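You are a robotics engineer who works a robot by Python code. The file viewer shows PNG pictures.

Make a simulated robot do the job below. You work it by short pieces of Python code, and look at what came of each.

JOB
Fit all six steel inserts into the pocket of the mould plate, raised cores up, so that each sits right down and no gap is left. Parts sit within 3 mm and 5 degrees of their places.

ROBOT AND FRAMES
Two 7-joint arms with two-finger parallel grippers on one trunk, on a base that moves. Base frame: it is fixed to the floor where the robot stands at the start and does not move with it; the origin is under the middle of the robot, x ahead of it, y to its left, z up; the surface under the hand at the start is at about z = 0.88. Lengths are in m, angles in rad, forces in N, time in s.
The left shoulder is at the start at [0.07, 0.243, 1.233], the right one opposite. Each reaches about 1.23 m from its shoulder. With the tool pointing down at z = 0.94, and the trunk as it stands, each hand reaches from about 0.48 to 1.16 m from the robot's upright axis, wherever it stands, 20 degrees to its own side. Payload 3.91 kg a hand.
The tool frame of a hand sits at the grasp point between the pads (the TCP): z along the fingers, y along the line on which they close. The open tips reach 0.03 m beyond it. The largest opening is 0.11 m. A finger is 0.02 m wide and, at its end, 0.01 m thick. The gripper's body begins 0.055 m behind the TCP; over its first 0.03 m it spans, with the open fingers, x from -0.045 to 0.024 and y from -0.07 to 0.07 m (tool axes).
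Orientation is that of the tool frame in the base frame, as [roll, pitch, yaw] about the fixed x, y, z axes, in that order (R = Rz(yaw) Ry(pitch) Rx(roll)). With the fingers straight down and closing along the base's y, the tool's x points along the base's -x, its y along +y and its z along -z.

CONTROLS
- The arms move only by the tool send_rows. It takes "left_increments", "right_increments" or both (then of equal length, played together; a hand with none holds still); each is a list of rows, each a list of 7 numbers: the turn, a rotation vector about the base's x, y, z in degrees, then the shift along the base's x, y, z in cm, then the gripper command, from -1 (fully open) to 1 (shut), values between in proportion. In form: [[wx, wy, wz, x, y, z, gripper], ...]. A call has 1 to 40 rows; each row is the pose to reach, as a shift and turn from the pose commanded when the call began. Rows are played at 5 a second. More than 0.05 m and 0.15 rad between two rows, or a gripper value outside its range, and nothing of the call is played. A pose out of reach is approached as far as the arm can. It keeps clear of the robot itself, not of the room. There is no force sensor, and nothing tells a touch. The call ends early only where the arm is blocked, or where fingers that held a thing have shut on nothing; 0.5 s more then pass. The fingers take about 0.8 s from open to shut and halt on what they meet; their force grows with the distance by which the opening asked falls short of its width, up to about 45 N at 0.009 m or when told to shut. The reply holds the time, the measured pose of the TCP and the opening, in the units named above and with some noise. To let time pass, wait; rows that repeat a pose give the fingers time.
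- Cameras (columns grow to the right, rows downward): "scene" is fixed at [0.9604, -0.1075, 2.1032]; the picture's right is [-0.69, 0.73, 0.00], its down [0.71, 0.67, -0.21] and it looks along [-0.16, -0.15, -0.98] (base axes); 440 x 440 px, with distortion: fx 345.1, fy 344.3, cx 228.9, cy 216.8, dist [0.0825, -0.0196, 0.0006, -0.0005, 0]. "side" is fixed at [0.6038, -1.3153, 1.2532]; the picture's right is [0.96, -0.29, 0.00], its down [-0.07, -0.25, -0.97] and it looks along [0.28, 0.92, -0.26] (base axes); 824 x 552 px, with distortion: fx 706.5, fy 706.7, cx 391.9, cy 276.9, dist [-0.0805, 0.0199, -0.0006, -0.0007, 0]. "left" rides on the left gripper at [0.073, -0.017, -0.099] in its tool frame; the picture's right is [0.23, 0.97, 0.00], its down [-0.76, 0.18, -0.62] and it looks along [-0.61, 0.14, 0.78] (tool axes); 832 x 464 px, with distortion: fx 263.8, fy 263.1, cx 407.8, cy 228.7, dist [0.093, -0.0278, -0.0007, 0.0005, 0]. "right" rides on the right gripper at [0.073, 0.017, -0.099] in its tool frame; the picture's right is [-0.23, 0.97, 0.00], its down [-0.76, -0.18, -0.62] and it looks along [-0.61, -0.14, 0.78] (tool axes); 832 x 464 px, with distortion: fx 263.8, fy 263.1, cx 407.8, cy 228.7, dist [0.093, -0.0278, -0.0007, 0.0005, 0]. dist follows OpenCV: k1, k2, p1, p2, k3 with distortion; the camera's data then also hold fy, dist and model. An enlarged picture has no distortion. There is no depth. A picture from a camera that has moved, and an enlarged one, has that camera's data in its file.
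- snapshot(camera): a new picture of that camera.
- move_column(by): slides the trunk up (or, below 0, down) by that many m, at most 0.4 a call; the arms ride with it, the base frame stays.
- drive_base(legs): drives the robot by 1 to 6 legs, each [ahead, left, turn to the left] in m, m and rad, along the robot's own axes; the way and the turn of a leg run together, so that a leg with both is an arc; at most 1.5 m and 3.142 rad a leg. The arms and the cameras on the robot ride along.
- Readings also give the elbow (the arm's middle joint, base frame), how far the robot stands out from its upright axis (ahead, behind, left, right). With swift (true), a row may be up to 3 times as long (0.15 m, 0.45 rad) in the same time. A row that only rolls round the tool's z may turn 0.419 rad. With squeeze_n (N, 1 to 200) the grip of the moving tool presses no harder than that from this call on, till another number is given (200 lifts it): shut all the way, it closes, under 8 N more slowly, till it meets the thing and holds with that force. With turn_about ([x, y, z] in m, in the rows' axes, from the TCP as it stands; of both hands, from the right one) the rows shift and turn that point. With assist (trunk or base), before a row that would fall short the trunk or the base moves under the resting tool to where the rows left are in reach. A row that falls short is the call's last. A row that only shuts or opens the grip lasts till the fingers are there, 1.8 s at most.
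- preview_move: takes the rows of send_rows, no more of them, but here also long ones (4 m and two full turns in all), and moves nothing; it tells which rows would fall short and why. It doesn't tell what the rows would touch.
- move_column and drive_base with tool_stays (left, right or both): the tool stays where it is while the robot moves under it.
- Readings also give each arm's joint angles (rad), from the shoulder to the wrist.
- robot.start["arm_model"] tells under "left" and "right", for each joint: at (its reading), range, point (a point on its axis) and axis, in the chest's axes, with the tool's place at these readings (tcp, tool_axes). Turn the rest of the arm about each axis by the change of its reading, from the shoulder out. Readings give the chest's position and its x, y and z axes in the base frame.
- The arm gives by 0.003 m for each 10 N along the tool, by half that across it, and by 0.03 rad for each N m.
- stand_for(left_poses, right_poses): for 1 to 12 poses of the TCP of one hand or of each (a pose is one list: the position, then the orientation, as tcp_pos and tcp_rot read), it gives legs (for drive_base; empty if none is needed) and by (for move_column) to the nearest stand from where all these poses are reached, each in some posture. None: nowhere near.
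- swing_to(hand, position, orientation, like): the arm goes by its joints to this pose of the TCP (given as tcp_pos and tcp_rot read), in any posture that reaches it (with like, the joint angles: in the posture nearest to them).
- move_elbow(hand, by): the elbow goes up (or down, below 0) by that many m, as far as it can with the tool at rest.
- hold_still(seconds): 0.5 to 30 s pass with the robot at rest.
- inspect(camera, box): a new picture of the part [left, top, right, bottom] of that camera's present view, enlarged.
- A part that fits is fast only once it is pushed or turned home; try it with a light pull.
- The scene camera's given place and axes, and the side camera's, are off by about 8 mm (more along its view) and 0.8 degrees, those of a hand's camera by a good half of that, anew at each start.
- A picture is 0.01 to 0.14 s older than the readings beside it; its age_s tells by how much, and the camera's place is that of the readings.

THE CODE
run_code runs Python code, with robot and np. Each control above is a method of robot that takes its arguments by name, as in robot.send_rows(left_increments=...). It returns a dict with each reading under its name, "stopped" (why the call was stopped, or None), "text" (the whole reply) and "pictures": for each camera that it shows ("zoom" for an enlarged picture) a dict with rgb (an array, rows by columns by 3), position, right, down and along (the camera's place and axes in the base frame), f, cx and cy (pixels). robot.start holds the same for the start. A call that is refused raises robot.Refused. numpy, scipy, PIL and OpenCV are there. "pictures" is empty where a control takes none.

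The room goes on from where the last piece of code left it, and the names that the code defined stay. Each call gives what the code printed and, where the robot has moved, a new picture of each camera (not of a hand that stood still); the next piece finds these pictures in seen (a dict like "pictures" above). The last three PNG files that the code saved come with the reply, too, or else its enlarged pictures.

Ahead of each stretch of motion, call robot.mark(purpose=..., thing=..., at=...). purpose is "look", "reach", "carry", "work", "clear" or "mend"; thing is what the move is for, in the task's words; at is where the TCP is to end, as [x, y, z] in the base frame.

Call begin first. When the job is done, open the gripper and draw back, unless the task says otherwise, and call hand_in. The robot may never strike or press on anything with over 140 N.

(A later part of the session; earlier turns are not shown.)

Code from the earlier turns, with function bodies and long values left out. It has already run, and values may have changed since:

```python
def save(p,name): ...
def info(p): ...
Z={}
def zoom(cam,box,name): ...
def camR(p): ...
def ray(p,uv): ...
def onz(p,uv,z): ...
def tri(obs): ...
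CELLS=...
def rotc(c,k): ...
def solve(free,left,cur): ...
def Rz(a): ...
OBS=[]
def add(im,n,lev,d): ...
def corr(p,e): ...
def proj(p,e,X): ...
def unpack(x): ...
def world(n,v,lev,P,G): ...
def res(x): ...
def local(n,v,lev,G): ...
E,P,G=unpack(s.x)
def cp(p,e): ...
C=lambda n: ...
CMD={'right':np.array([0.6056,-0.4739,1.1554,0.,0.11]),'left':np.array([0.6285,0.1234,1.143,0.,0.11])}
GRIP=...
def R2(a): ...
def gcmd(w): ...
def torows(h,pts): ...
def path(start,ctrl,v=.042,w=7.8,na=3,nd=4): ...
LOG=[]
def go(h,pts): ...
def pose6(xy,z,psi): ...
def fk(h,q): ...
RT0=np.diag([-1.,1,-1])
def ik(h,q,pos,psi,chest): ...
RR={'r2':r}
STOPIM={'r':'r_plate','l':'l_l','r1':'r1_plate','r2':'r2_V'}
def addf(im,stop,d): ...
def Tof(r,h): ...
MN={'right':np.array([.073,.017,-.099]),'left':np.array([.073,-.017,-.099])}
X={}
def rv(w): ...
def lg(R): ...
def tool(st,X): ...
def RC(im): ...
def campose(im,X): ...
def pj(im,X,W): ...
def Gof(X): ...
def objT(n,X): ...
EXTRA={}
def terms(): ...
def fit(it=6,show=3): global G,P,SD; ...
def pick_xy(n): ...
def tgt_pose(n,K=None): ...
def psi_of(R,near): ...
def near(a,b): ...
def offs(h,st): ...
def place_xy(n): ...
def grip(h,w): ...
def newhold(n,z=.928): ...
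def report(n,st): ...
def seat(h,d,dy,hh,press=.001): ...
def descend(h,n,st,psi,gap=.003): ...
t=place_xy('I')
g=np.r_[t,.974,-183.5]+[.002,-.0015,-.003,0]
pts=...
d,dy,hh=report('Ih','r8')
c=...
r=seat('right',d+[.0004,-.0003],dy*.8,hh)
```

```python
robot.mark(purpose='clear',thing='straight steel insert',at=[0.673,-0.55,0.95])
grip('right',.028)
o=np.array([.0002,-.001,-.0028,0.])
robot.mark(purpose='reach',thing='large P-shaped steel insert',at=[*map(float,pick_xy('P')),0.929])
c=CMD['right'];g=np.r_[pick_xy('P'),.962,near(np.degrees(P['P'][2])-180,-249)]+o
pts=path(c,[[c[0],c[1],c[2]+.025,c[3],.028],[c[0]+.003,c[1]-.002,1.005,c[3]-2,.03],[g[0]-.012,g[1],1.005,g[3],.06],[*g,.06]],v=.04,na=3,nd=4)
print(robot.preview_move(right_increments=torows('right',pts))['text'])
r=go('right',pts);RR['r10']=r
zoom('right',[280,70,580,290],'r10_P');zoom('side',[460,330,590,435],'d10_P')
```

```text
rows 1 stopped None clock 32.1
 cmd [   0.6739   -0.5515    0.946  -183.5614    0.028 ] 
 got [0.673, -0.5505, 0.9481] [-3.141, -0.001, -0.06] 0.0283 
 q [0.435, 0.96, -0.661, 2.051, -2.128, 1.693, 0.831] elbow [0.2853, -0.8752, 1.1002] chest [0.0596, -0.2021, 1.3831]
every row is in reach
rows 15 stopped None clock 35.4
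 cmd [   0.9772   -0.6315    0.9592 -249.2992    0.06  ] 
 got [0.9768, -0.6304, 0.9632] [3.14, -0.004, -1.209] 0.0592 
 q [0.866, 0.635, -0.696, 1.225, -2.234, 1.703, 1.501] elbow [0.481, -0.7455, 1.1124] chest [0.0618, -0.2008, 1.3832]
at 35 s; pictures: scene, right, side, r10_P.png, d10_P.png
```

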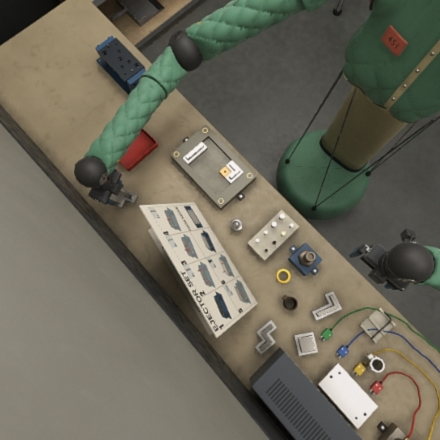

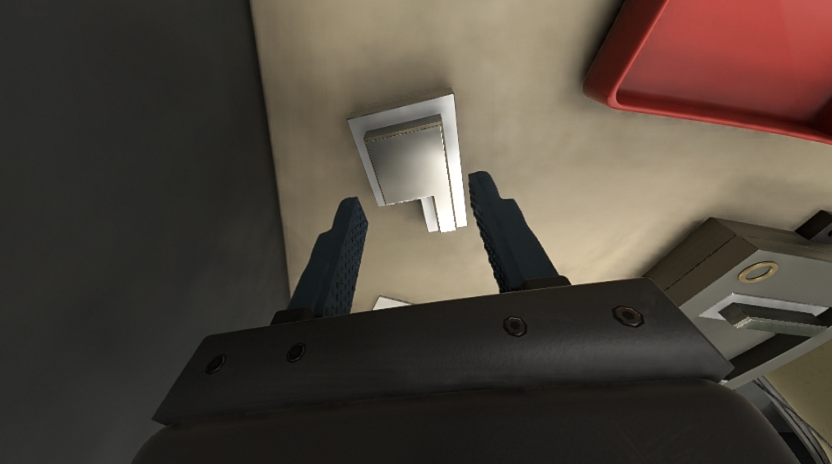

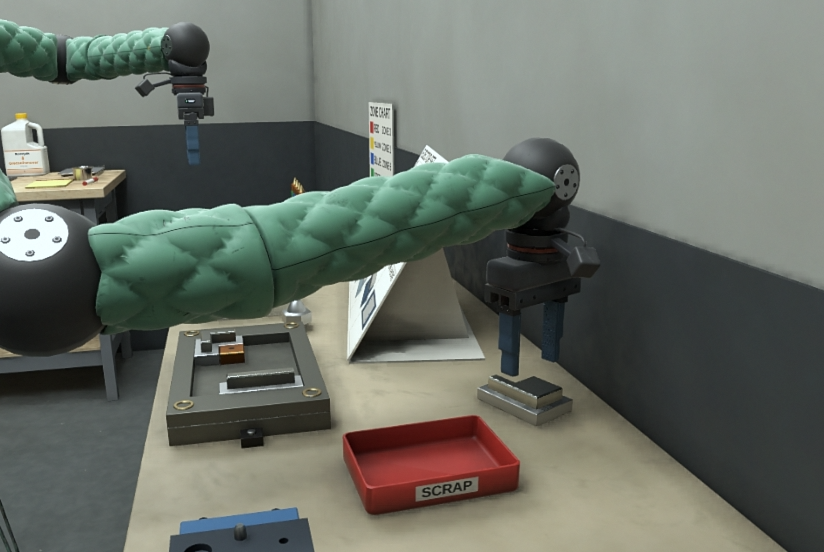

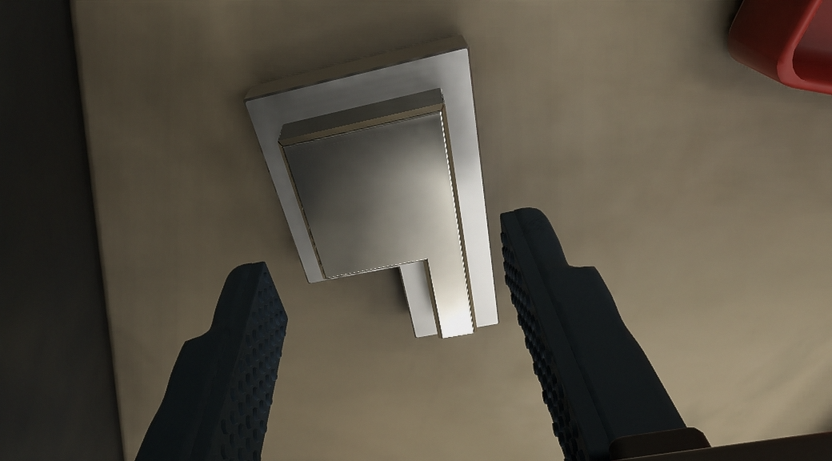

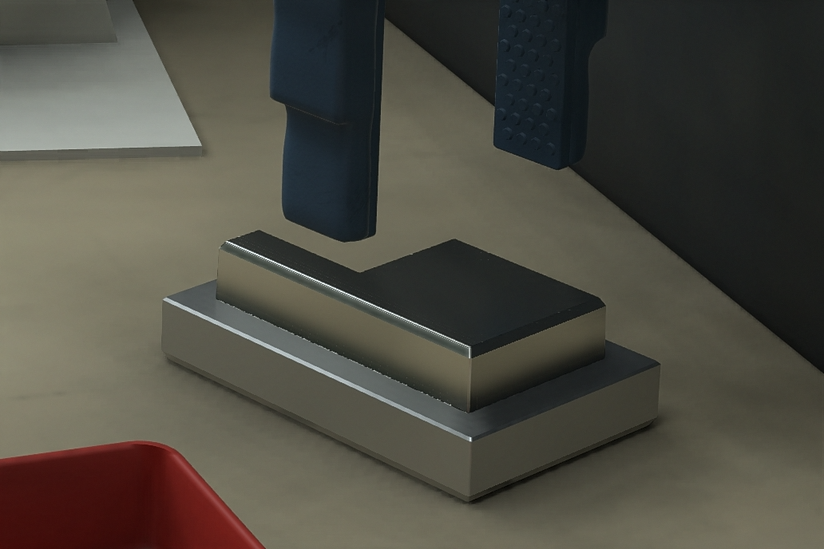

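```python
STOPIM['r10']='r10_P'
add('r10_P','P','bm',{(3,2):(244,100),(3,0):(468,48),(0,0):(498,323),(0,1):(416,338),(1,2):(308,283)})
add('r10_P','P','ct',{(3,2):(284,147),(3,0):(440,112),(0,0):(472,333),(0,1):(442,337),(1,2):(327,278),(1,1):(428,260)})
addf('r10_P','r10',{(1,-1,0):(264,261),(-1,-1,0):(287,316),(1,1,0):(500,214)})
addf('d10_P','r10',{(0,-1,1):(526,159),(0,1,2):(316,232)})
fit(4)
print(tool('r10',X)[0],pick_xy('P'),offs('right','r10'))
from scipy.spatial import cKDTree
sh=np.array([[0.8015,-0.424,0.884],[0.905,-0.020,0.884],[1.051,-0.058,1.146],[0.949,-0.466,1.146]])
u,v=[a.reshape(-1,1) for a in np.meshgrid(np.linspace(0,1,110),np.linspace(0,1,80))]
SHEET=cKDTree((1-v)*((1-u)*sh[0]+u*sh[1])+v*((1-u)*sh[3]+u*sh[2]))
def boxpts(lo,hi,n=5): return np.array(np.meshgrid(*[np.linspace(a,b,n) for a,b in zip(lo,hi)])).reshape(3,-1).T
def handpts(h,w,held):
    ps=[boxpts([-.024,-.06,-.11],[.024,.06,-.055],7),boxpts([-.046,-.02,-.1],[-.02,.02,-.058]),boxpts([-.012,-w/2-.016,-.055],[.012,w/2+.016,.03]),boxpts(MN[h]-.025,MN[h]+.03),boxpts([-.045,-.045,-.24],[.045,.045,-.11])]
    if held: ps.append(boxpts([-.058,-.05,.02],[.058,.05,.05]))
    return np.vstack(ps)
def clear(h,pts,held=False):
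    out=[]
    for p in pts:
        W=handpts(h,max(p[4],.046),held)@(Rz(np.radians(p[3]))@RT0).T+p[:3]
        out.append((SHEET.query(W)[0].min(),(1.067+.052*(W[:,1]+.727)-W[:,0]).min()))
    print('sheet',(np.array(out)[:,0]*1000).round());print('wall',(np.array(out)[:,1]*1000).round())
def carryP(c):
    g=np.r_[place_xy('P'),.975,-93.5]+[.001,-.0018,-.0025,0]
    return path(c,[[c[0],c[1],c[2]+.03,c[3],0],[c[0]-.01,c[1],1.0,c[3]+2,0],[.76,-.585,1.012,-165,0],[g[0],g[1]-.01,1.005,g[3],0],[*g,0]],v=.035,w=7.5,na=4,nd=4)
pp=carryP(CMD['right']-[0,0,.034,0,0]);clear('right',pp,True);print(pp.round(3))
```

```text
rms 0.78 step 1.972177000175746e-06
 big ('stop', 'r8') [ 3.4  0.2 -0.3 -1.  -0.2  0.1 -1.5 -1.4  0.1  0.   0.7 -0.5]
[ 0.9764 -0.6305  0.9626] [ 0.9769 -0.6306] [ 0.0008 -0.001  -0.0034 -0.0633]
sheet [120. 120. 119. 112.  99.  94.  96.  94.  96. 100. 100.  99.  95.  83.  74.  69.  71.  74.  68.  65.  52.  50.  60.  69.  71.  68.  66.]
wall [ 26.  26.  28.  37.  53.  70.  82.  93. 106. 120. 136. 152. 165. 176. 187. 199. 211. 225. 239. 253. 268. 285. 303. 316. 322. 325. 325.]
[[   0.977   -0.631    0.93  -249.294    0.052]
 [   0.977   -0.631    0.943 -249.208    0.029]
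 [   0.975   -0.631    0.964 -248.786    0.005]
 [   0.964   -0.63     0.988 -245.374    0.   ]
 [   0.945   -0.626    0.995 -238.163    0.   ]
 [   0.926   -0.622    0.999 -230.891    0.   ]
 [   0.908   -0.618    1.002 -223.605    0.   ]
 [   0.889   -0.614    1.004 -216.313    0.   ]
 [   0.871   -0.61     1.006 -209.017    0.   ]
 [   0.853   -0.606    1.007 -201.716    0.   ]
 [   0.835   -0.6      1.008 -194.394    0.   ]
 [   0.819   -0.594    1.008 -187.054    0.   ]
 [   0.803   -0.587    1.009 -179.701    0.   ]
 [   0.789   -0.579    1.009 -172.336    0.   ]
 [   0.776   -0.569    1.01  -164.963    0.   ]
 [   0.764   -0.559    1.01  -157.586    0.   ]
 [   0.753   -0.547    1.01  -150.209    0.   ]
 [   0.743   -0.534    1.009 -142.835    0.   ]
 [   0.735   -0.519    1.009 -135.47     0.   ]
 [   0.728   -0.504    1.008 -128.12     0.   ]
 [   0.722   -0.487    1.007 -120.782    0.   ]
 [   0.715   -0.471    1.005 -113.455    0.   ]
 [   0.709   -0.453    1.001 -106.152    0.   ]
 [   0.703   -0.438    0.995  -99.821    0.   ]
 [   0.7     -0.426    0.986  -95.487    0.   ]
 [   0.698   -0.419    0.977  -93.647    0.   ]
 [   0.698   -0.417    0.972  -93.5      0.   ]]
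at 35 s; pictures: none, as the robot has not moved
```

```python
r=descend('right','P','r10',near(np.degrees(P['P'][2])-180,-249),gap=.0026)
r=grip('right',0.);assert 0.041<r['right_opening']<0.048
robot.mark(purpose='carry',thing='large P-shaped steel insert',at=[*map(float,place_xy('P')),0.951])
r=go('right',carryP(CMD['right']));RR['r11']=r
zoom('right',[270,70,590,300],'r11_P');zoom('right',[150,0,680,320],'r11_K');zoom('side',[185,290,335,400],'d11_P')
```

```text
rows 5 stopped None clock 36.9
 cmd [   0.9777   -0.6315    0.925  -249.432     0.06  ] 
 got [0.977, -0.6312, 0.9285] [-3.141, -0.006, -1.207] 0.0592 
 q [0.841, 0.616, -0.695, 1.189, -2.258, 1.66, 1.482] elbow [0.4791, -0.7391, 1.1014] chest [0.0617, -0.2007, 1.3832]
err mm [ 0.0623 -0.6381  0.0899]
rows 1 stopped None clock 37.9
 cmd [   0.9777   -0.6315    0.925  -249.432     0.    ] 
 got [0.9773, -0.6297, 0.9276] [3.14, -0.006, -1.207] 0.0456 
 q [0.841, 0.616, -0.696, 1.187, -2.258, 1.66, 1.482] elbow [0.4797, -0.737, 1.1018] chest [0.0619, -0.2008, 1.3832]
rows 27 stopped None clock 43.8
 cmd [  0.698   -0.4171   0.9725 -93.5      0.    ] 
 got [0.6975, -0.4144, 0.9752] [-3.141, -0.004, 1.509] 0.0454 
 q [0.78, 0.841, -1.035, 2.046, -2.065, 1.693, -0.478] elbow [0.4053, -0.8273, 1.1225] chest [0.0613, -0.2007, 1.3824]
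at 44 s; pictures: scene, right, side, r11_P.png, r11_K.png, d11_P.png
```

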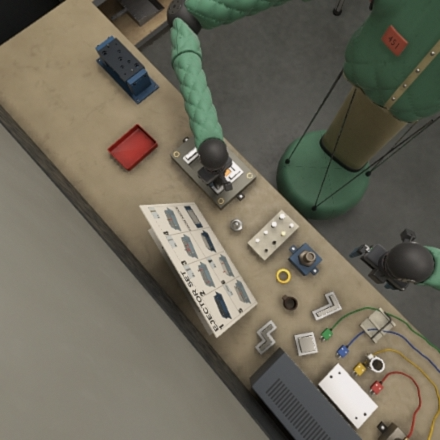

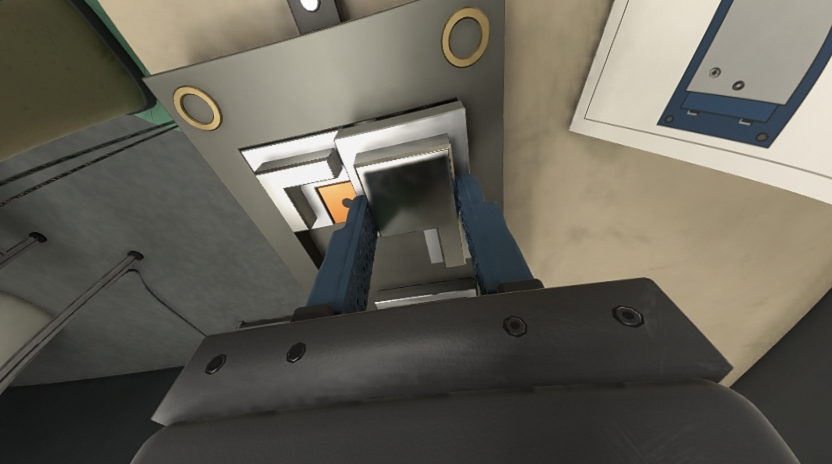

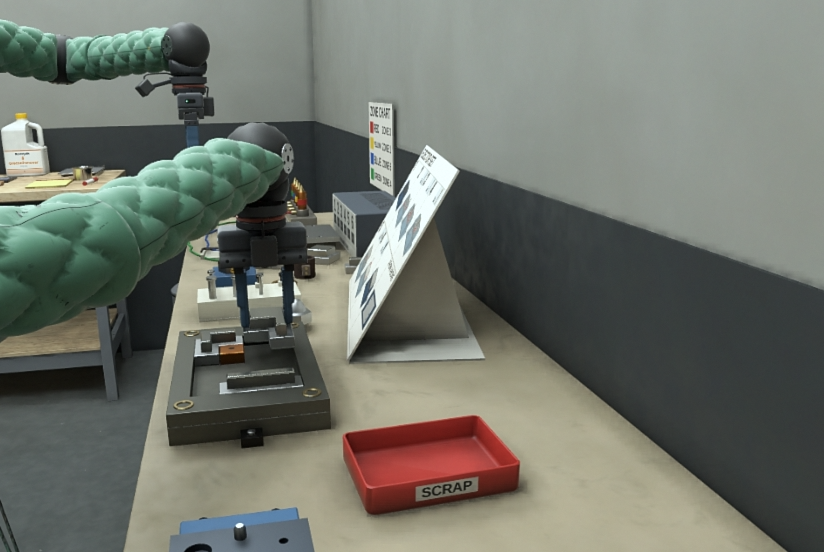

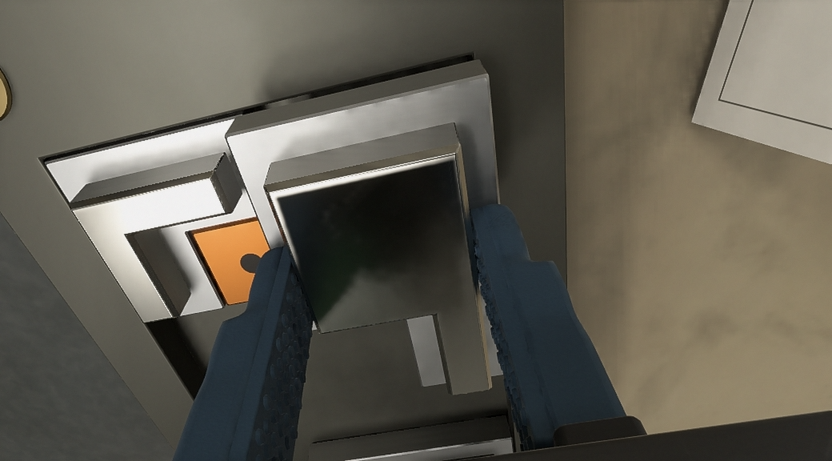

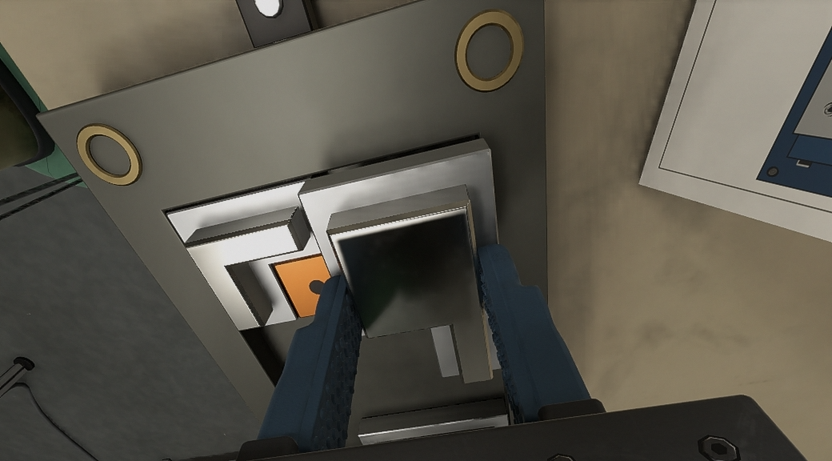

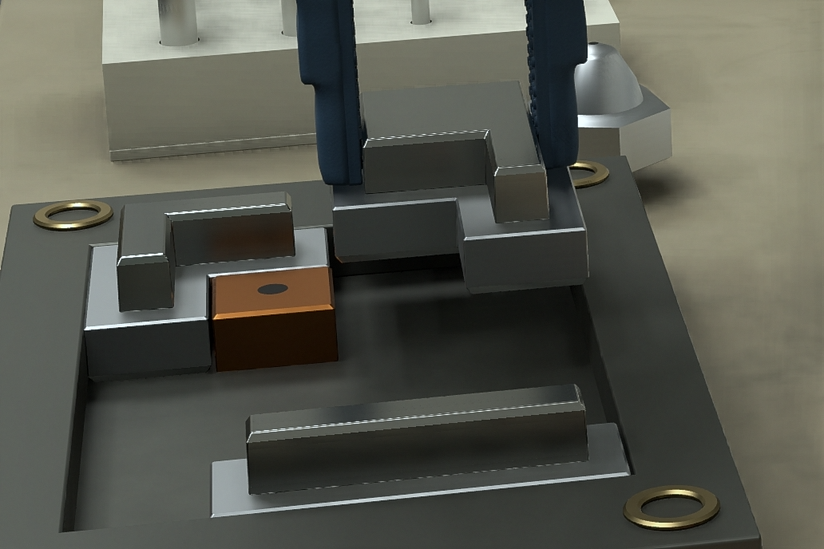

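```python
STOPIM['r11']='r11_P';newhold('Ph',.926)
add('r11_P','Ph','bm',{(3,2):(226,137),(3,0):(488,73),(0,1):(422,386),(1,1):(407,319)})
add('r11_P','Ph','ct',{(3,2):(271,192),(3,0):(454,154),(0,0):(488,390),(0,1):(452,394),(1,2):(321,332),(1,1):(435,314)})
add('r11_P','K','t',{(0,6):(38,158),(4,6):(473,53)})
add('r11_K','K','t',{(0,6):(162,210),(4,6):(479,134)});add('r11_K','K','r',{(0,6):(109.5,155),(4,6):(489,51)});add('r11_K','K','o',{(0,6):(38,116)})
add('d11_P','Ph','b',{(0,1):(465,239),(0,0):(586,230),(1,2):(333,209),(1,1):(457,200)})
add('d11_P','Ph','b0',{(0,1):(467,286),(0,0):(588,277),(1,2):(336,256)})
add('d11_P','Ph','cb',{(0,1):(496,222),(0,0):(548,218),(1,2):(365,193)});add('d11_P','Ph','c',{(0,1):(494,175),(0,0):(547,172),(1,2):(363,147)})
add('d11_P','K','t',{(0,0):(59,532),(4,0):(635,474)});add('d11_P','K','r',{(4,0):(671,506),(0,6):(73,214.5)});add('d11_P','K','boss',{(0,0):(272,289)})
fit(5);d,dy,hh=report('Ph','r11')
```

```text
rms 0.8 step 6.012494098365018e-06
 big ('r11_P', 'Ph') [ 0.4 -0.6 -1.2  2.7  0.3  0.1 -1.8 -4.7 -1.3  0.7  1.5 -0.6 -0.  -0.6  0.5  0.5  0.5  0.8  1.4 -0.7]
 big ('stop', 'r8') [ 3.3  0.2 -0.2 -1.  -0.1  0.  -1.6 -1.5  0.2 -0.   0.8 -0.6]
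Ph bottom [ 0.6979 -0.4131  0.9282] need dxy mm [-0.9185 -2.2431] dyaw 0.33 tilt deg [-0.2589  0.1033] above floor mm 26.2 sd [0.2 0.3 2.3 0.6 4.7 4.2]
 offs [ 0.0002 -0.0027 -0.0027  0.0264] K [ 0.5919 -0.561  -0.0611]
at 44 s; pictures: none, as the robot has not moved
```

```python
OBS[:]=[o for o in OBS if not(o[0]=='r11_P' and o[2]==(1,1) and o[3]=='bm')]
fit(3);d,dy,hh=report('Ph','r11')
r=seat('right',d+[.0004,.0002],dy*.8,hh);RR['r12']=r
zoom('right',[270,70,590,300],'r12_P');zoom('side',[185,290,335,400],'d12_P')
```

```text
rms 0.78 step 1.8590568863001806e-05
 big ('stop', 'r8') [ 3.3  0.2 -0.2 -1.  -0.1  0.  -1.6 -1.5  0.2 -0.   0.8 -0.6]
Ph bottom [ 0.6979 -0.413   0.9283] need dxy mm [-0.9367 -2.3642] dyaw 0.33 tilt deg [-0.1712  0.0643] above floor mm 26.2 sd [0.2 0.3 2.3 0.6 4.7 4.2]
 offs [ 0.0002 -0.0027 -0.0028  0.0238] K [ 0.5919 -0.561  -0.0611]
rows 7 stopped None clock 45.3
 cmd [  0.6974  -0.4192   0.9453 -93.2352   0.    ] 
 got [0.6968, -0.4177, 0.9498] [3.141, -0.004, 1.516] 0.0454 
 q [0.757, 0.841, -1.052, 2.025, -2.093, 1.658, -0.499] elbow [0.4001, -0.8236, 1.1167] chest [0.0612, -0.2007, 1.3825]
at 45 s; pictures: scene, right, side, r12_P.png, d12_P.png
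```

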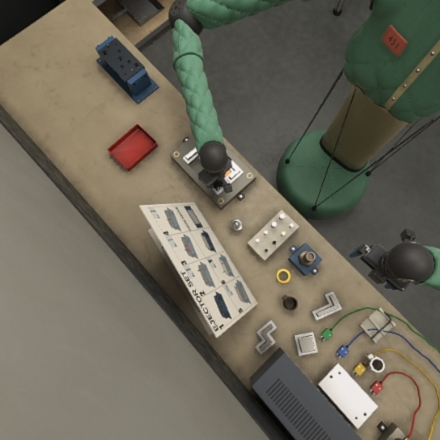

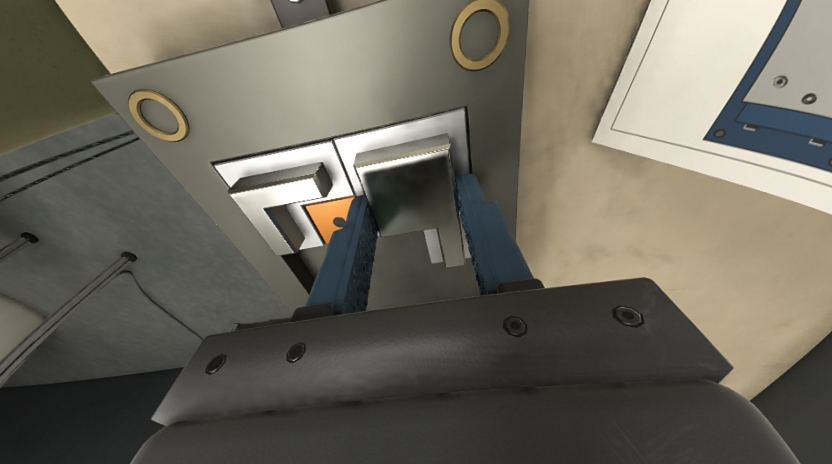

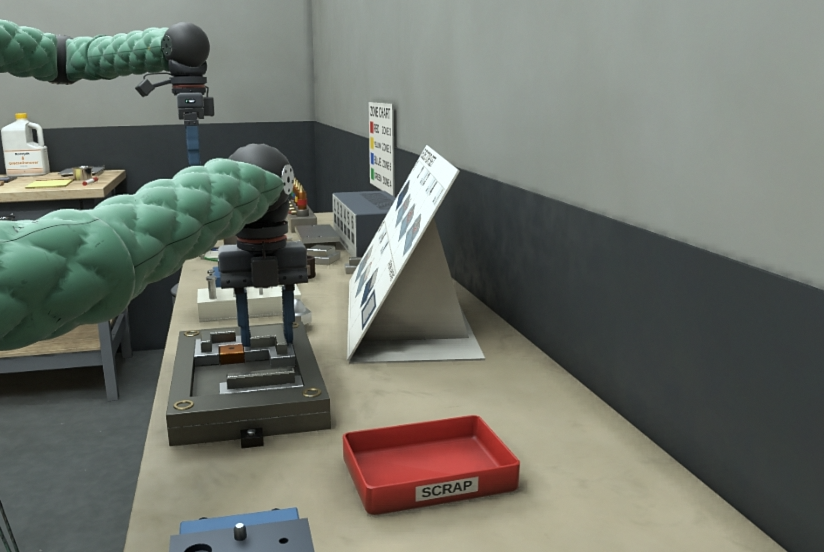

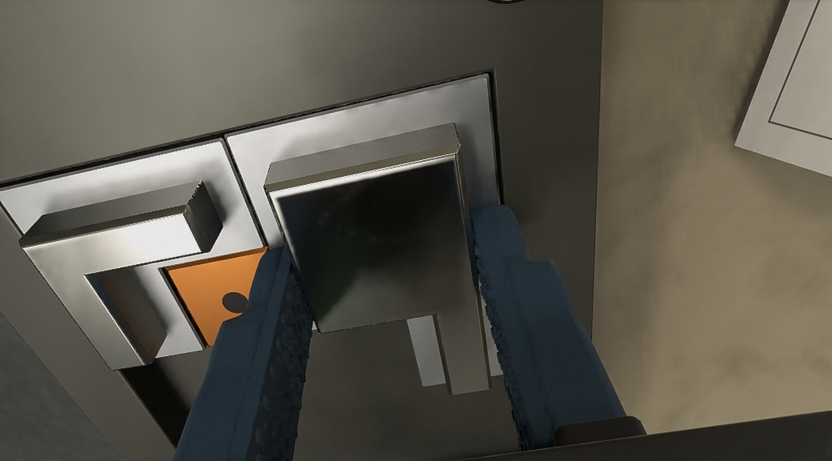

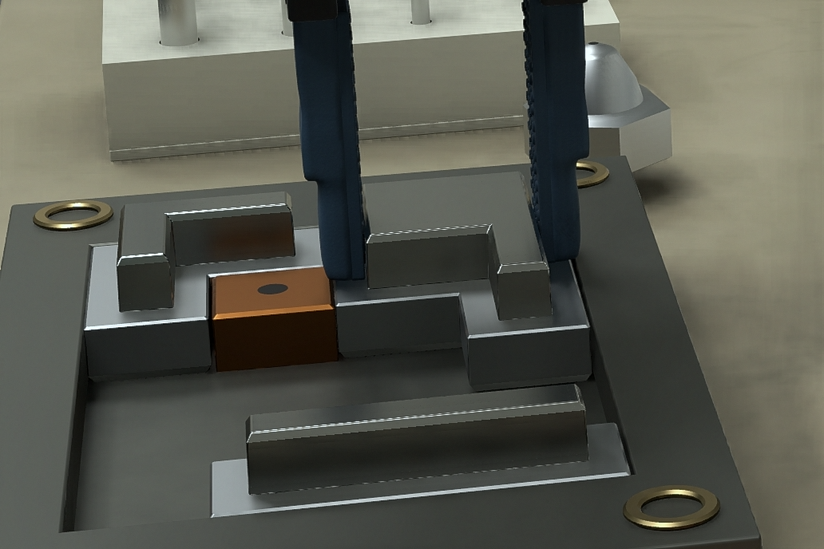

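```python
robot.mark(purpose='clear',thing='large P-shaped steel insert',at=[0.63,-0.80,1.15])
grip('right',.056)
c=CMD['right']
pts=path(c,[[c[0],c[1],c[2]+.03,c[3],.056],[c[0]-.002,c[1]-.005,1.03,c[3],.06],[.63,-.80,1.15,c[3],.11]],v=.045,na=3,nd=3)
print(robot.preview_move(right_increments=torows('right',pts))['text'])
r=go('right',pts)
GRIP['S']=((1.0,.75),81.7,-3.5)
pp=[]
for n in 'LS': pp+=[[*pick_xy(n),.93,GRIP[n][1],.05],[*place_xy(n),.952,GRIP[n][2],.05]]
print(robot.preview_move(left_increments=torows('left',pp))['text'])
print(r['left_tcp_pos'],np.mean([l[2]['left_tcp_pos'] for l in LOG],0),np.std([l[2]['left_tcp_pos'] for l in LOG],0))
CMD['left'][:3]=np.mean([l[2]['left_tcp_pos'] for l in LOG],0)
robot.mark(purpose='reach',thing='L-shaped steel insert',at=[*map(float,pick_xy('L')),0.929])
c=CMD['left'];g=np.r_[pick_xy('L'),.964,near(np.degrees(P['L'][2])+90,-22)]
pts=path(c,[[g[0]-.005,g[1],1.04,g[3],.03],[*g,.03]],v=.04,na=3,nd=4)
r=go('left',pts);RR['l13']=r
zoom('left',[260,60,560,290],'l13_L');zoom('left',[250,190,520,320],'l13_far');zoom('side',[230,215,370,300],'d13_L')
```

```text
rows 1 stopped None clock 46.6
 cmd [  0.6974  -0.4192   0.9453 -93.2352   0.056 ] 
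 got [0.6974, -0.4171, 0.9488] [3.141, -0.004, 1.516] 0.0558 
 q [0.756, 0.841, -1.052, 2.021, -2.093, 1.655, -0.501] elbow [0.398, -0.8267, 1.1149] chest [0.0594, -0.2009, 1.3807]
every row is in reach
rows 14 stopped None clock 50.3
 cmd [  0.63    -0.8      1.15   -93.2352   0.11  ] 
 got [0.6294, -0.7986, 1.153] [-3.141, -0.007, 1.513] 0.1096 
 q [0.73, 1.571, -0.799, 2.028, -1.6, 1.499, -1.058] elbow [0.1563, -0.9893, 1.3783] chest [0.0585, -0.2034, 1.3824]
every row is in reach
[0.6283, 0.1213, 1.1425] [0.6284 0.1232 1.1421] [0.0003 0.0008 0.0003]
rows 10 stopped None clock 53.5
 cmd [  0.7534   0.1625   0.964  -22.6309   0.03  ] 
 got [0.7543, 0.1605, 0.966] [3.142, -0.001, 2.753] 0.031 
 q [1.157, 1.066, -1.478, 1.876, -1.85, 1.37, -2.704] elbow [0.3885, 0.4974, 1.2674] chest [0.0587, -0.2053, 1.3812]
at 54 s; pictures: scene, right, left, side, l13_L.png, l13_far.png, d13_L.png
```

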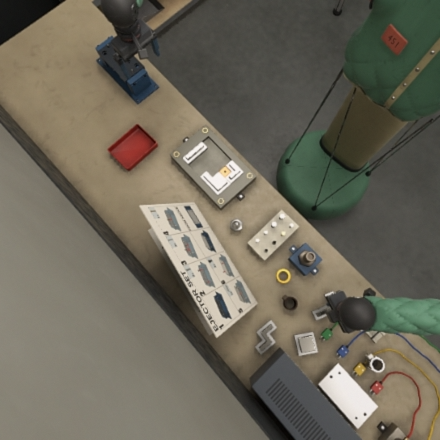

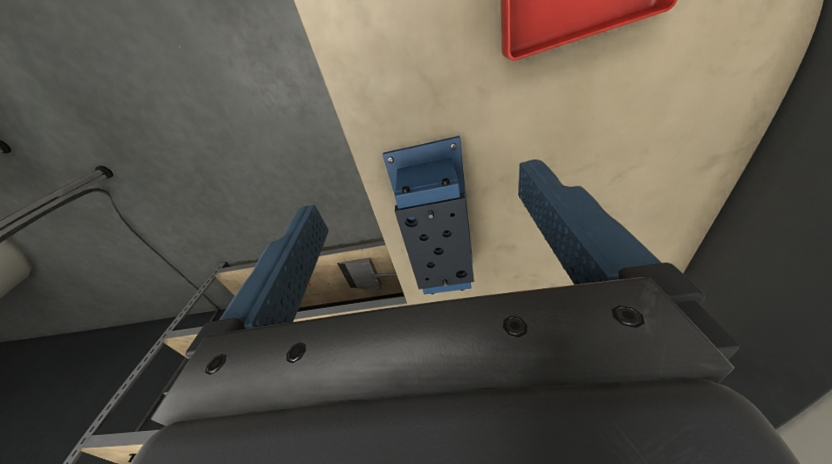

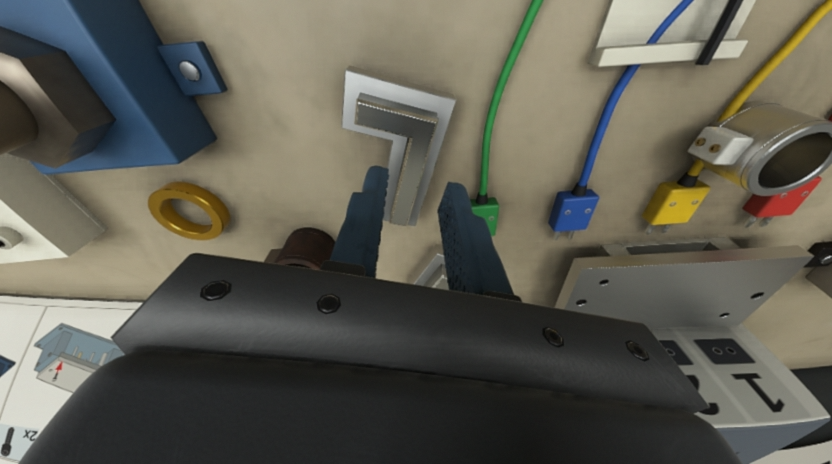

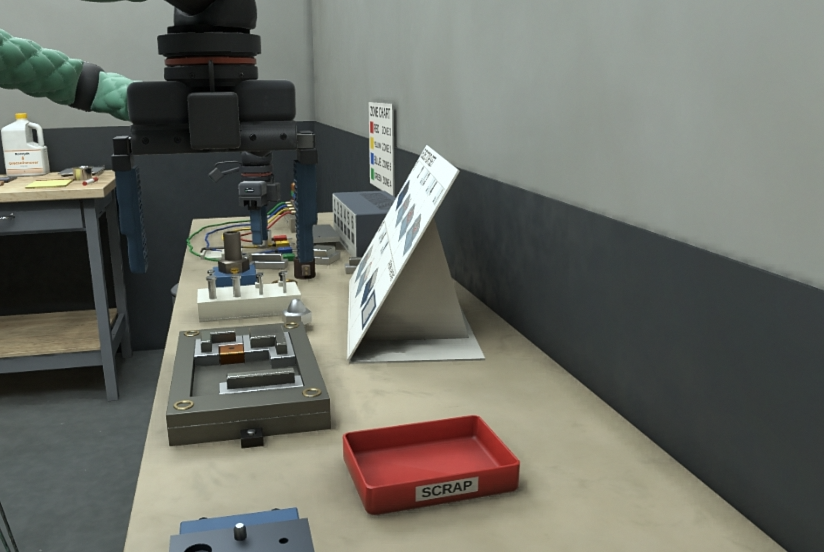

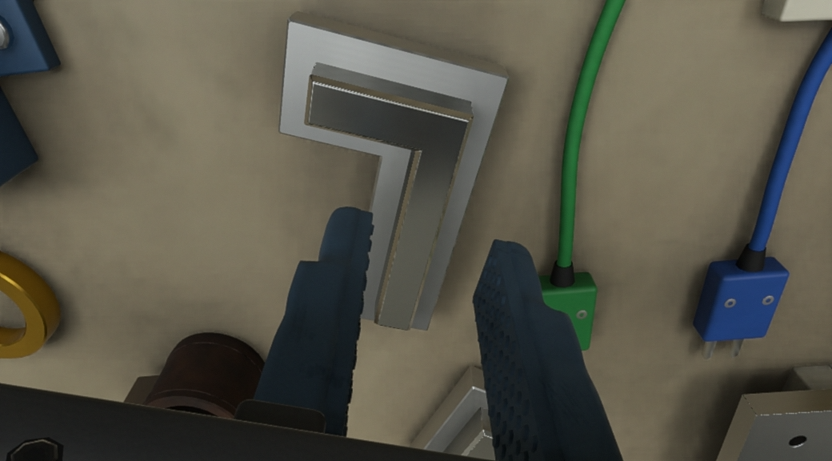

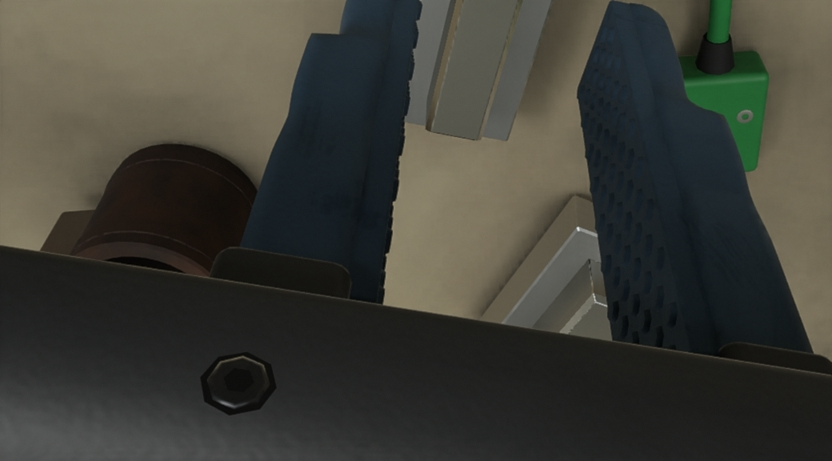

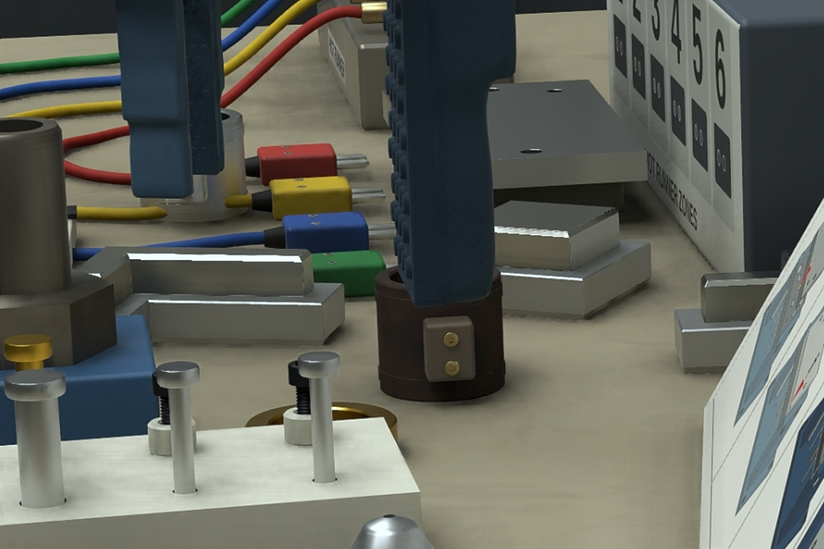

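```python
STOPIM['l13']='l13_L'
add('l13_L','L','bm',{(0,0):(507,78),(2,0):(289,21),(2,1):(280,132),(1,1):(380,156),(0,3):(428,330)})
add('l13_L','L','ct',{(0,0):(468,122),(2,0):(313,82),(2,1):(310,124),(1,1):(421,151),(0,3):(408,329),(1,3):(379,324)})
add('l13_far','O','bm',{(0,0):(578,229)})
addf('l13_L','l13',{(1,-1,0):(371,212),(1,1,0):(494,240),(-1,1,0):(474,298)})
addf('d13_L','l13',{(0,-1,2):(158,196)})
add('d13_L','L','b',{(1,3):(324,304),(0,3):(344,285)});add('d13_L','L','b0',{(1,3):(325,341)})
add('d13_L','O','b',{(2,2):(585,280),(0,2):(651,245)});add('d13_L','O','b0',{(2,2):(585,315),(0,2):(651,279)})
add('d13_L','S','b',{(0,0):(682,333),(0,1):(674,311)});add('d13_L','S','b0',{(0,0):(683,368)})
fit(5)
print(tool('l13',X)[0],pick_xy('L'),np.degrees(P['L'][2]),offs('left','l13'),X['Eleft'],G['zt'])
C=lambda n: dict(Z[n],**dict(zip(['position','right','down','along'],[campose(n,X)[0],*campose(n,X)[1].T])))
print('nozzle top',onz(C('d13_L'),(20,126),.97),tri([(cp(robot.start['pictures']['scene'],X['Escene']),(311,259.5)),(C('d13_L'),(20,126)),(cp(robot.start['pictures']['left'],X['Eleft']),(266,145))]))
def carryL(c,n,o,zc=1.06):
    g=np.r_[place_xy(n),.975,GRIP[n][2]]+o
    return path(c,[[c[0],c[1],c[2]+.04,c[3],0],[c[0],c[1]-.005,zc,c[3],0],[.745,-.05,zc+.005,(c[3]+g[3])/2,0],[g[0]+.003,g[1]+.02,1.03,g[3],0],[g[0],g[1],1.0,g[3],0],[*g,0]],v=.04,w=7.5,na=4,nd=5)
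pp=carryL(CMD['left']*[1,1,1,1,0]-[0,0,.036,0,0],'L',np.zeros(4));clear('left',pp,True);print(pp.round(3))
```

```text
rms 6.49 step 5.102725280806364e-06
 big ('d13_L', 'O') [  55.5  -28.5 -125.6   -8.5   56.2  -30.1 -124.6   -9.5]
 big ('stop', 'r8') [ 3.5  0.1 -0.2 -0.9 -0.2  0.  -1.4 -1.6  0.3 -0.   0.8 -0.6]
[0.7534 0.1609 0.9659] [0.7532 0.161 ] -112.492637808903 [ 0.      0.0016 -0.0019 -0.33  ] [-0.0025 -0.0009  0.0018 -0.0037 -0.0065 -0.0022] 0.8801029585364532
nozzle top [0.6959 0.113  0.97  ] (array([ 0.688 , -0.0018,  0.9912]), [np.float64(5.4), np.float64(1.1), np.float64(5.9)])
sheet [164. 164. 167. 177. 185. 176. 167. 158. 152. 148. 144. 140. 136. 133. 130. 128. 125. 122. 123. 125. 128. 131. 133. 127. 123. 122.]
wall [288. 288. 288. 288. 288. 289. 289. 290. 293. 297. 302. 308. 314. 321. 328. 336. 343. 351. 359. 366. 374. 380. 384. 384. 385. 385.]
[[  0.753   0.162   0.933 -22.631   0.   ]
 [  0.753   0.162   0.947 -22.631   0.   ]
 [  0.753   0.162   0.971 -22.631   0.   ]
 [  0.753   0.16    1.005 -22.631   0.   ]
 [  0.753   0.147   1.04  -22.095   0.   ]
 [  0.752   0.112   1.056 -20.531   0.   ]
 [  0.75    0.074   1.062 -18.786   0.   ]
 [  0.748   0.036   1.063 -17.049   0.   ]
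 [  0.744  -0.003   1.063 -15.555   0.   ]
 [  0.739  -0.041   1.062 -14.252   0.   ]
 [  0.733  -0.079   1.06  -13.083   0.   ]
 [  0.726  -0.117   1.058 -12.014   0.   ]
 [  0.718  -0.155   1.056 -11.024   0.   ]
 [  0.71   -0.193   1.053 -10.097   0.   ]
 [  0.701  -0.23    1.051  -9.223   0.   ]
 [  0.693  -0.268   1.048  -8.393   0.   ]
 [  0.684  -0.305   1.045  -7.591   0.   ]
 [  0.675  -0.343   1.042  -6.792   0.   ]
 [  0.666  -0.38    1.038  -6.      0.   ]
 [  0.657  -0.417   1.034  -5.216   0.   ]
 [  0.648  -0.455   1.029  -4.447   0.   ]
 [  0.64   -0.488   1.023  -3.789   0.   ]
 [  0.636  -0.509   1.009  -3.5     0.   ]
 [  0.635  -0.515   0.99   -3.5     0.   ]
 [  0.635  -0.516   0.979  -3.5     0.   ]
 [  0.635  -0.516   0.975  -3.5     0.   ]]
at 54 s; pictures: none, as the robot has not moved
```

```python
OBS[:]=[o for o in OBS if not(o[0]=='d13_L' and o[1]=='O')]
add('d13_L','O','b',{(2,0):(585,280),(2,2):(651,245)});add('d13_L','O','b0',{(2,0):(585,315),(2,2):(651,279)})
fit(4)
def carryL(c,n,o,zc=1.06,zh=.975):
    g=np.r_[place_xy(n),zh,GRIP[n][2]]+o
    return path(c,[[c[0],c[1],c[2]+.04,c[3],0],[c[0]+.005,c[1]-.005,zc,c[3],0],[.78,-.06,zc+.005,(c[3]+g[3])/2,0],[g[0]+.003,g[1]+.02,1.025,g[3],0],[g[0],g[1],1.0,g[3],0],[*g,0]],v=.04,w=7.5,na=4,nd=5)
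o=offs('left','l13');print(o)
r=descend('left','L','l13',near(np.degrees(P['L'][2])+90,-22),gap=.003)
r=grip('left',0.);assert 0.009<r['left_opening']<0.016
robot.mark(purpose='carry',thing='L-shaped steel insert',at=[*map(float,place_xy('L')),0.951])
pts=carryL(CMD['left'],'L',o);tx=robot.preview_move(left_increments=torows('left',pts))['text'];print(tx);assert 'every row' in tx
r=go('left',pts);RR['l14']=r
zoom('left',[260,70,580,300],'l14_L');zoom('left',[190,0,760,330],'l14_K');zoom('side',[175,310,330,415],'d14_L')
```

```text
rms 0.78 step 3.0776982053694846e-06
 big ('stop', 'r8') [ 3.5  0.1 -0.2 -1.  -0.2  0.  -1.4 -1.5  0.3 -0.   0.8 -0.6]
[-0.      0.0016 -0.0019 -0.3262]
rows 5 stopped None clock 54.8
 cmd [  0.7532   0.1626   0.9271 -22.8344   0.03  ] 
 got [0.7521, 0.1626, 0.929] [3.138, -0.001, 2.744] 0.031 
 q [1.119, 1.051, -1.494, 1.845, -1.883, 1.328, -2.717] elbow [0.3891, 0.4905, 1.258] chest [0.0589, -0.2053, 1.3812]
err mm [-1.1331  1.5557  0.0944]
rows 1 stopped None clock 55.4
 cmd [  0.7532   0.1626   0.9271 -22.8344   0.    ] 
 got [0.7517, 0.1627, 0.9291] [3.138, -0.003, 2.744] 0.0135 
 q [1.119, 1.051, -1.494, 1.845, -1.881, 1.328, -2.717] elbow [0.3891, 0.4905, 1.258] chest [0.0586, -0.2055, 1.3812]
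every row is in reach
rows 26 stopped None clock 61.1
 cmd [ 0.6348 -0.5141  0.9731 -3.8262  0.    ] 
 got [0.6325, -0.5149, 0.9744] [3.139, 0.001, 3.07] 0.0134 
 q [1.171, -0.021, -1.567, 1.613, -1.979, 1.595, -1.587] elbow [0.6157, -0.008, 1.1725] chest [0.0618, -0.2119, 1.3812]
at 61 s; pictures: scene, left, side, l14_L.png, l14_K.png, d14_L.png
```

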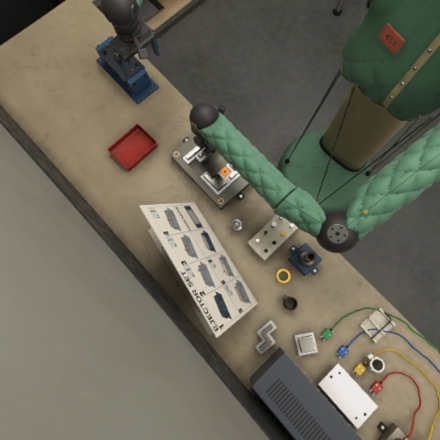

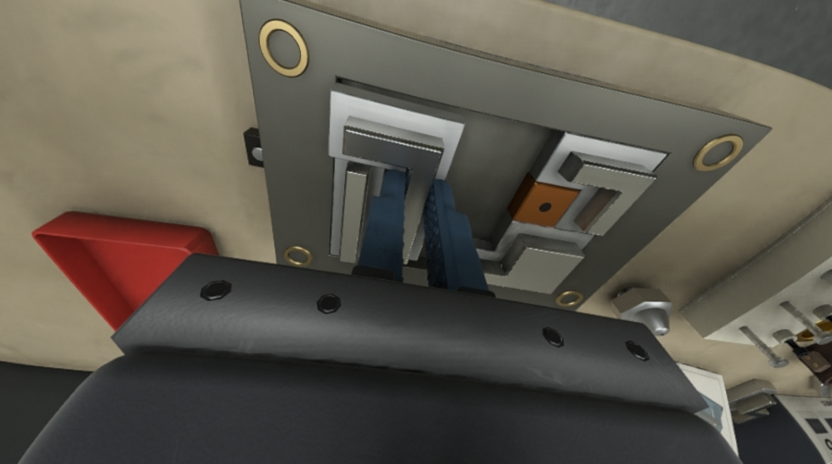

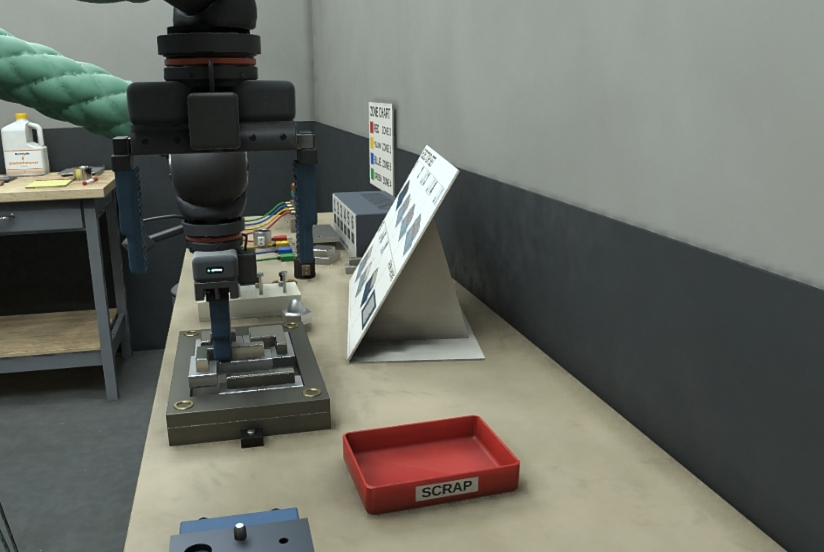

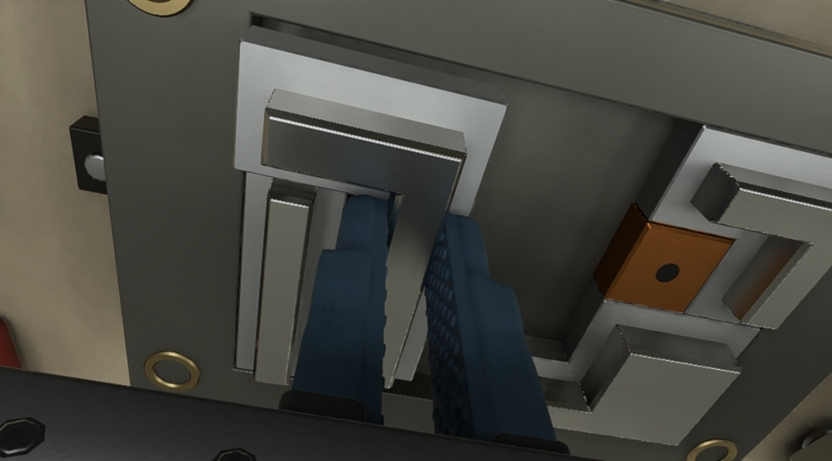

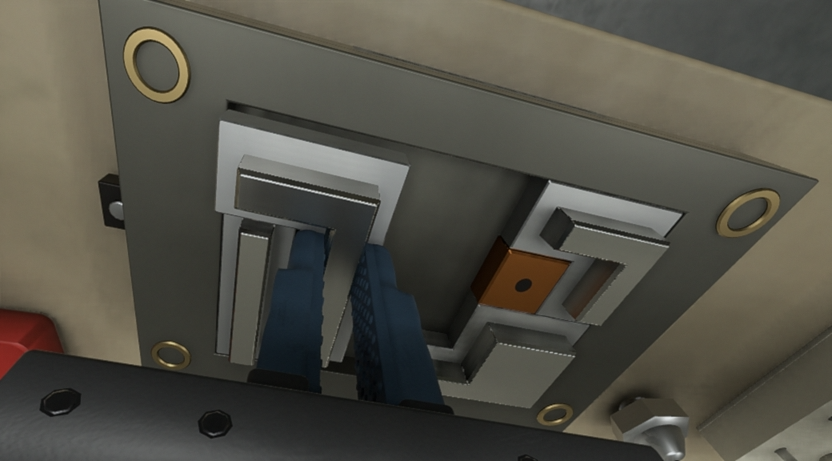

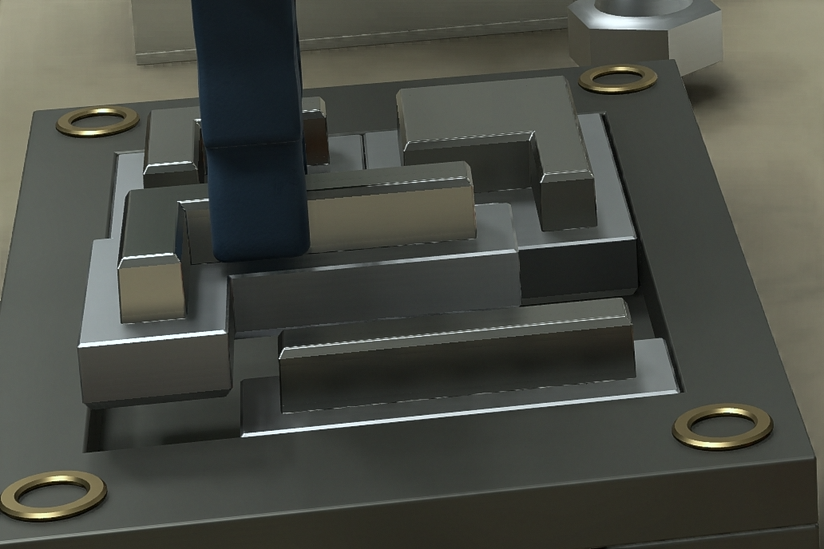

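```python
STOPIM['l14']='l14_L';newhold('Lh',.925)
add('l14_L','Lh','bm',{(2,0):(240,41),(0,0):(506,105),(2,1):(234,168)})
add('l14_L','Lh','ct',{(2,0):(270,118),(0,0):(461,160),(2,1):(267,165),(1,1):(402,195)})
add('l14_L','K','t',{(0,0):(250,11),(4,0):(233,370)});add('l14_L','K','r',{(4,0):(172.5,371)});add('l14_L','K','boss',{(0,0):(667,272)})
add('l14_K','K','t',{(0,0):(226,100),(0,6):(687,212)});add('l14_K','K','r',{(0,0):(156,66),(0,6):(748,214),(4,6):(554.5,415)});add('l14_K','K','o',{(0,6):(818,180)})
add('d14_L','Lh','b',{(2,0):(79,346),(2,1):(228,334),(1,3):(519,251),(0,3):(511,205),(0,0):(92,242),(1,1):(230,277)})
add('d14_L','Lh','b0',{(2,0):(83,401),(2,1):(231,389),(1,3):(520,304)})
add('d14_L','Lh','cb',{(2,0):(121,323),(2,1):(185,318),(1,3):(476,238)});add('d14_L','Lh','c',{(2,0):(118,268),(2,1):(182,263),(1,3):(474,186)})
add('d14_L','K','t',{(0,0):(82,452),(4,0):(683,392),(4,6):(604,113)});add('d14_L','K','r',{(4,0):(722,425.5),(0,0):(53,494),(0,6):(97,120.5),(4,6):(618,78.5)})
def newin(n):
    t=tgt_pose(n[0]);X['P'+n]=np.r_[t,G['zp']-G['dp'],0,0]
    EXTRA['tilt'+n]=(lambda X,n=n:np.r_[X['P'+n][4:]/.002,(X['P'+n][3]-X['Gzp']+X['Gdp'])/.0002],['P'+n,'Gzp','Gdp'])
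for n in('Ii','Vi','Pi'): newin(n)
add('d14_L','Ii','bm',{(0,0):(241,436),(3,0):(679,391),(3,1):(664,339),(0,1):(240,380)});add('d14_L','Ii','cb',{(0,0):(281,413),(3,0):(635,376)})
add('l14_L','Ii','ct',{(0,0):(271,205),(0,1):(309,206)});add('l14_L','Ii','bm',{(3,0):(236,368)})
add('d11_P','Vi','b',{(2,0):(85,330),(2,1):(208,321)});add('d11_P','Vi','cb',{(2,0):(120,312),(2,1):(173,308),(1,2):(295,255)})
add('r11_P','Vi','bm',{(0,0):(44,163),(2,1):(224,307)});add('r11_P','Vi','ct',{(0,0):(73,209),(1,1):(125,233),(1,2):(223,212),(2,0):(146,321),(2,1):(172,317)})
add('d14_L','Pi','b',{(0,0):(636,239)});add('d14_L','Pi','cb',{(0,1):(542,231),(0,0):(597,227)});add('d14_L','Pi','c',{(0,1):(540,182),(0,0):(595,179),(1,2):(403,152)})
add('l14_L','Pi','ct',{(1,2):(630,355),(3,2):(736,373),(3,0):(679,444),(1,1):(592,411)});add('l14_L','Pi','bm',{(1,2):(604,301),(1,1):(567,360)})
fit(5);d,dy,hh=report('Lh','l14')
def dev(n):
    c=(np.array(CELLS[n[0]])+.5).mean(0)*G['c'];t=tgt_pose(n[0]);e=P[n][:2]+R2(P[n][2])@c-t[:2]-R2(t[2])@c
    t3,R=objT(n,X)
    print(n,'off mm',(R2(-P['K'][2])@e*1000).round(2),'deg',round(near(np.degrees(P[n][2]-t[2]),0),2),'z mm',round(1000*((t3+R@np.r_[c,0])[2]-G['zp']+G['dp']),2),'tilt',np.degrees(P[n][4:]).round(2))
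for n in('Ii','Vi','Pi'): dev(n)
```

```text
rms 0.8 step 1.9437496754189077e-05
 big ('l14_L', 'Ii') [-0.2 -4.  -0.8  1.3  0.4 -1.2]
 big ('stop', 'r8') [ 3.3  0.1 -0.2 -1.  -0.1 -0.  -1.6 -1.6  0.2 -0.   0.8 -0.7]
Lh bottom [ 0.6347 -0.5146  0.9259] need dxy mm [ 0.0353 -1.1211] dyaw 0.41 tilt deg [-0.1283 -0.2049] above floor mm 23.9 sd [0.2 0.3 2.6 0.6 3.8 2.4]
 offs [ 0.0019  0.0008 -0.0018  0.2813] K [ 0.5919 -0.5611 -0.0615]
Ii off mm [-0.21 -0.06] deg 0.1 z mm -0.0 tilt [-0.02 -0.04]
Vi off mm [-0.43 -0.48] deg 0.27 z mm -0.01 tilt [ 0.02 -0.01]
Pi off mm [-0.49  0.29] deg 0.39 z mm 0.03 tilt [-0.    0.02]
at 61 s; pictures: none, as the robot has not moved
```

```python
r=seat('left',d+[-.0002,-.0002],dy*.9,hh);RR['l15']=r
zoom('left',[260,70,580,300],'l15_L');zoom('side',[175,310,330,415],'d15_L')
```

```text
rows 7 stopped None clock 62.7
 cmd [ 0.6347 -0.5154  0.9482 -3.454   0.    ] 
 got [0.6345, -0.5158, 0.9507] [3.139, 0.0, 3.082] 0.0134 
 q [1.154, -0.024, -1.588, 1.585, -1.995, 1.567, -1.592] elbow [0.6139, -0.0087, 1.1588] chest [0.0615, -0.2117, 1.3813]
at 63 s; pictures: scene, left, side, l15_L.png, d15_L.png
```

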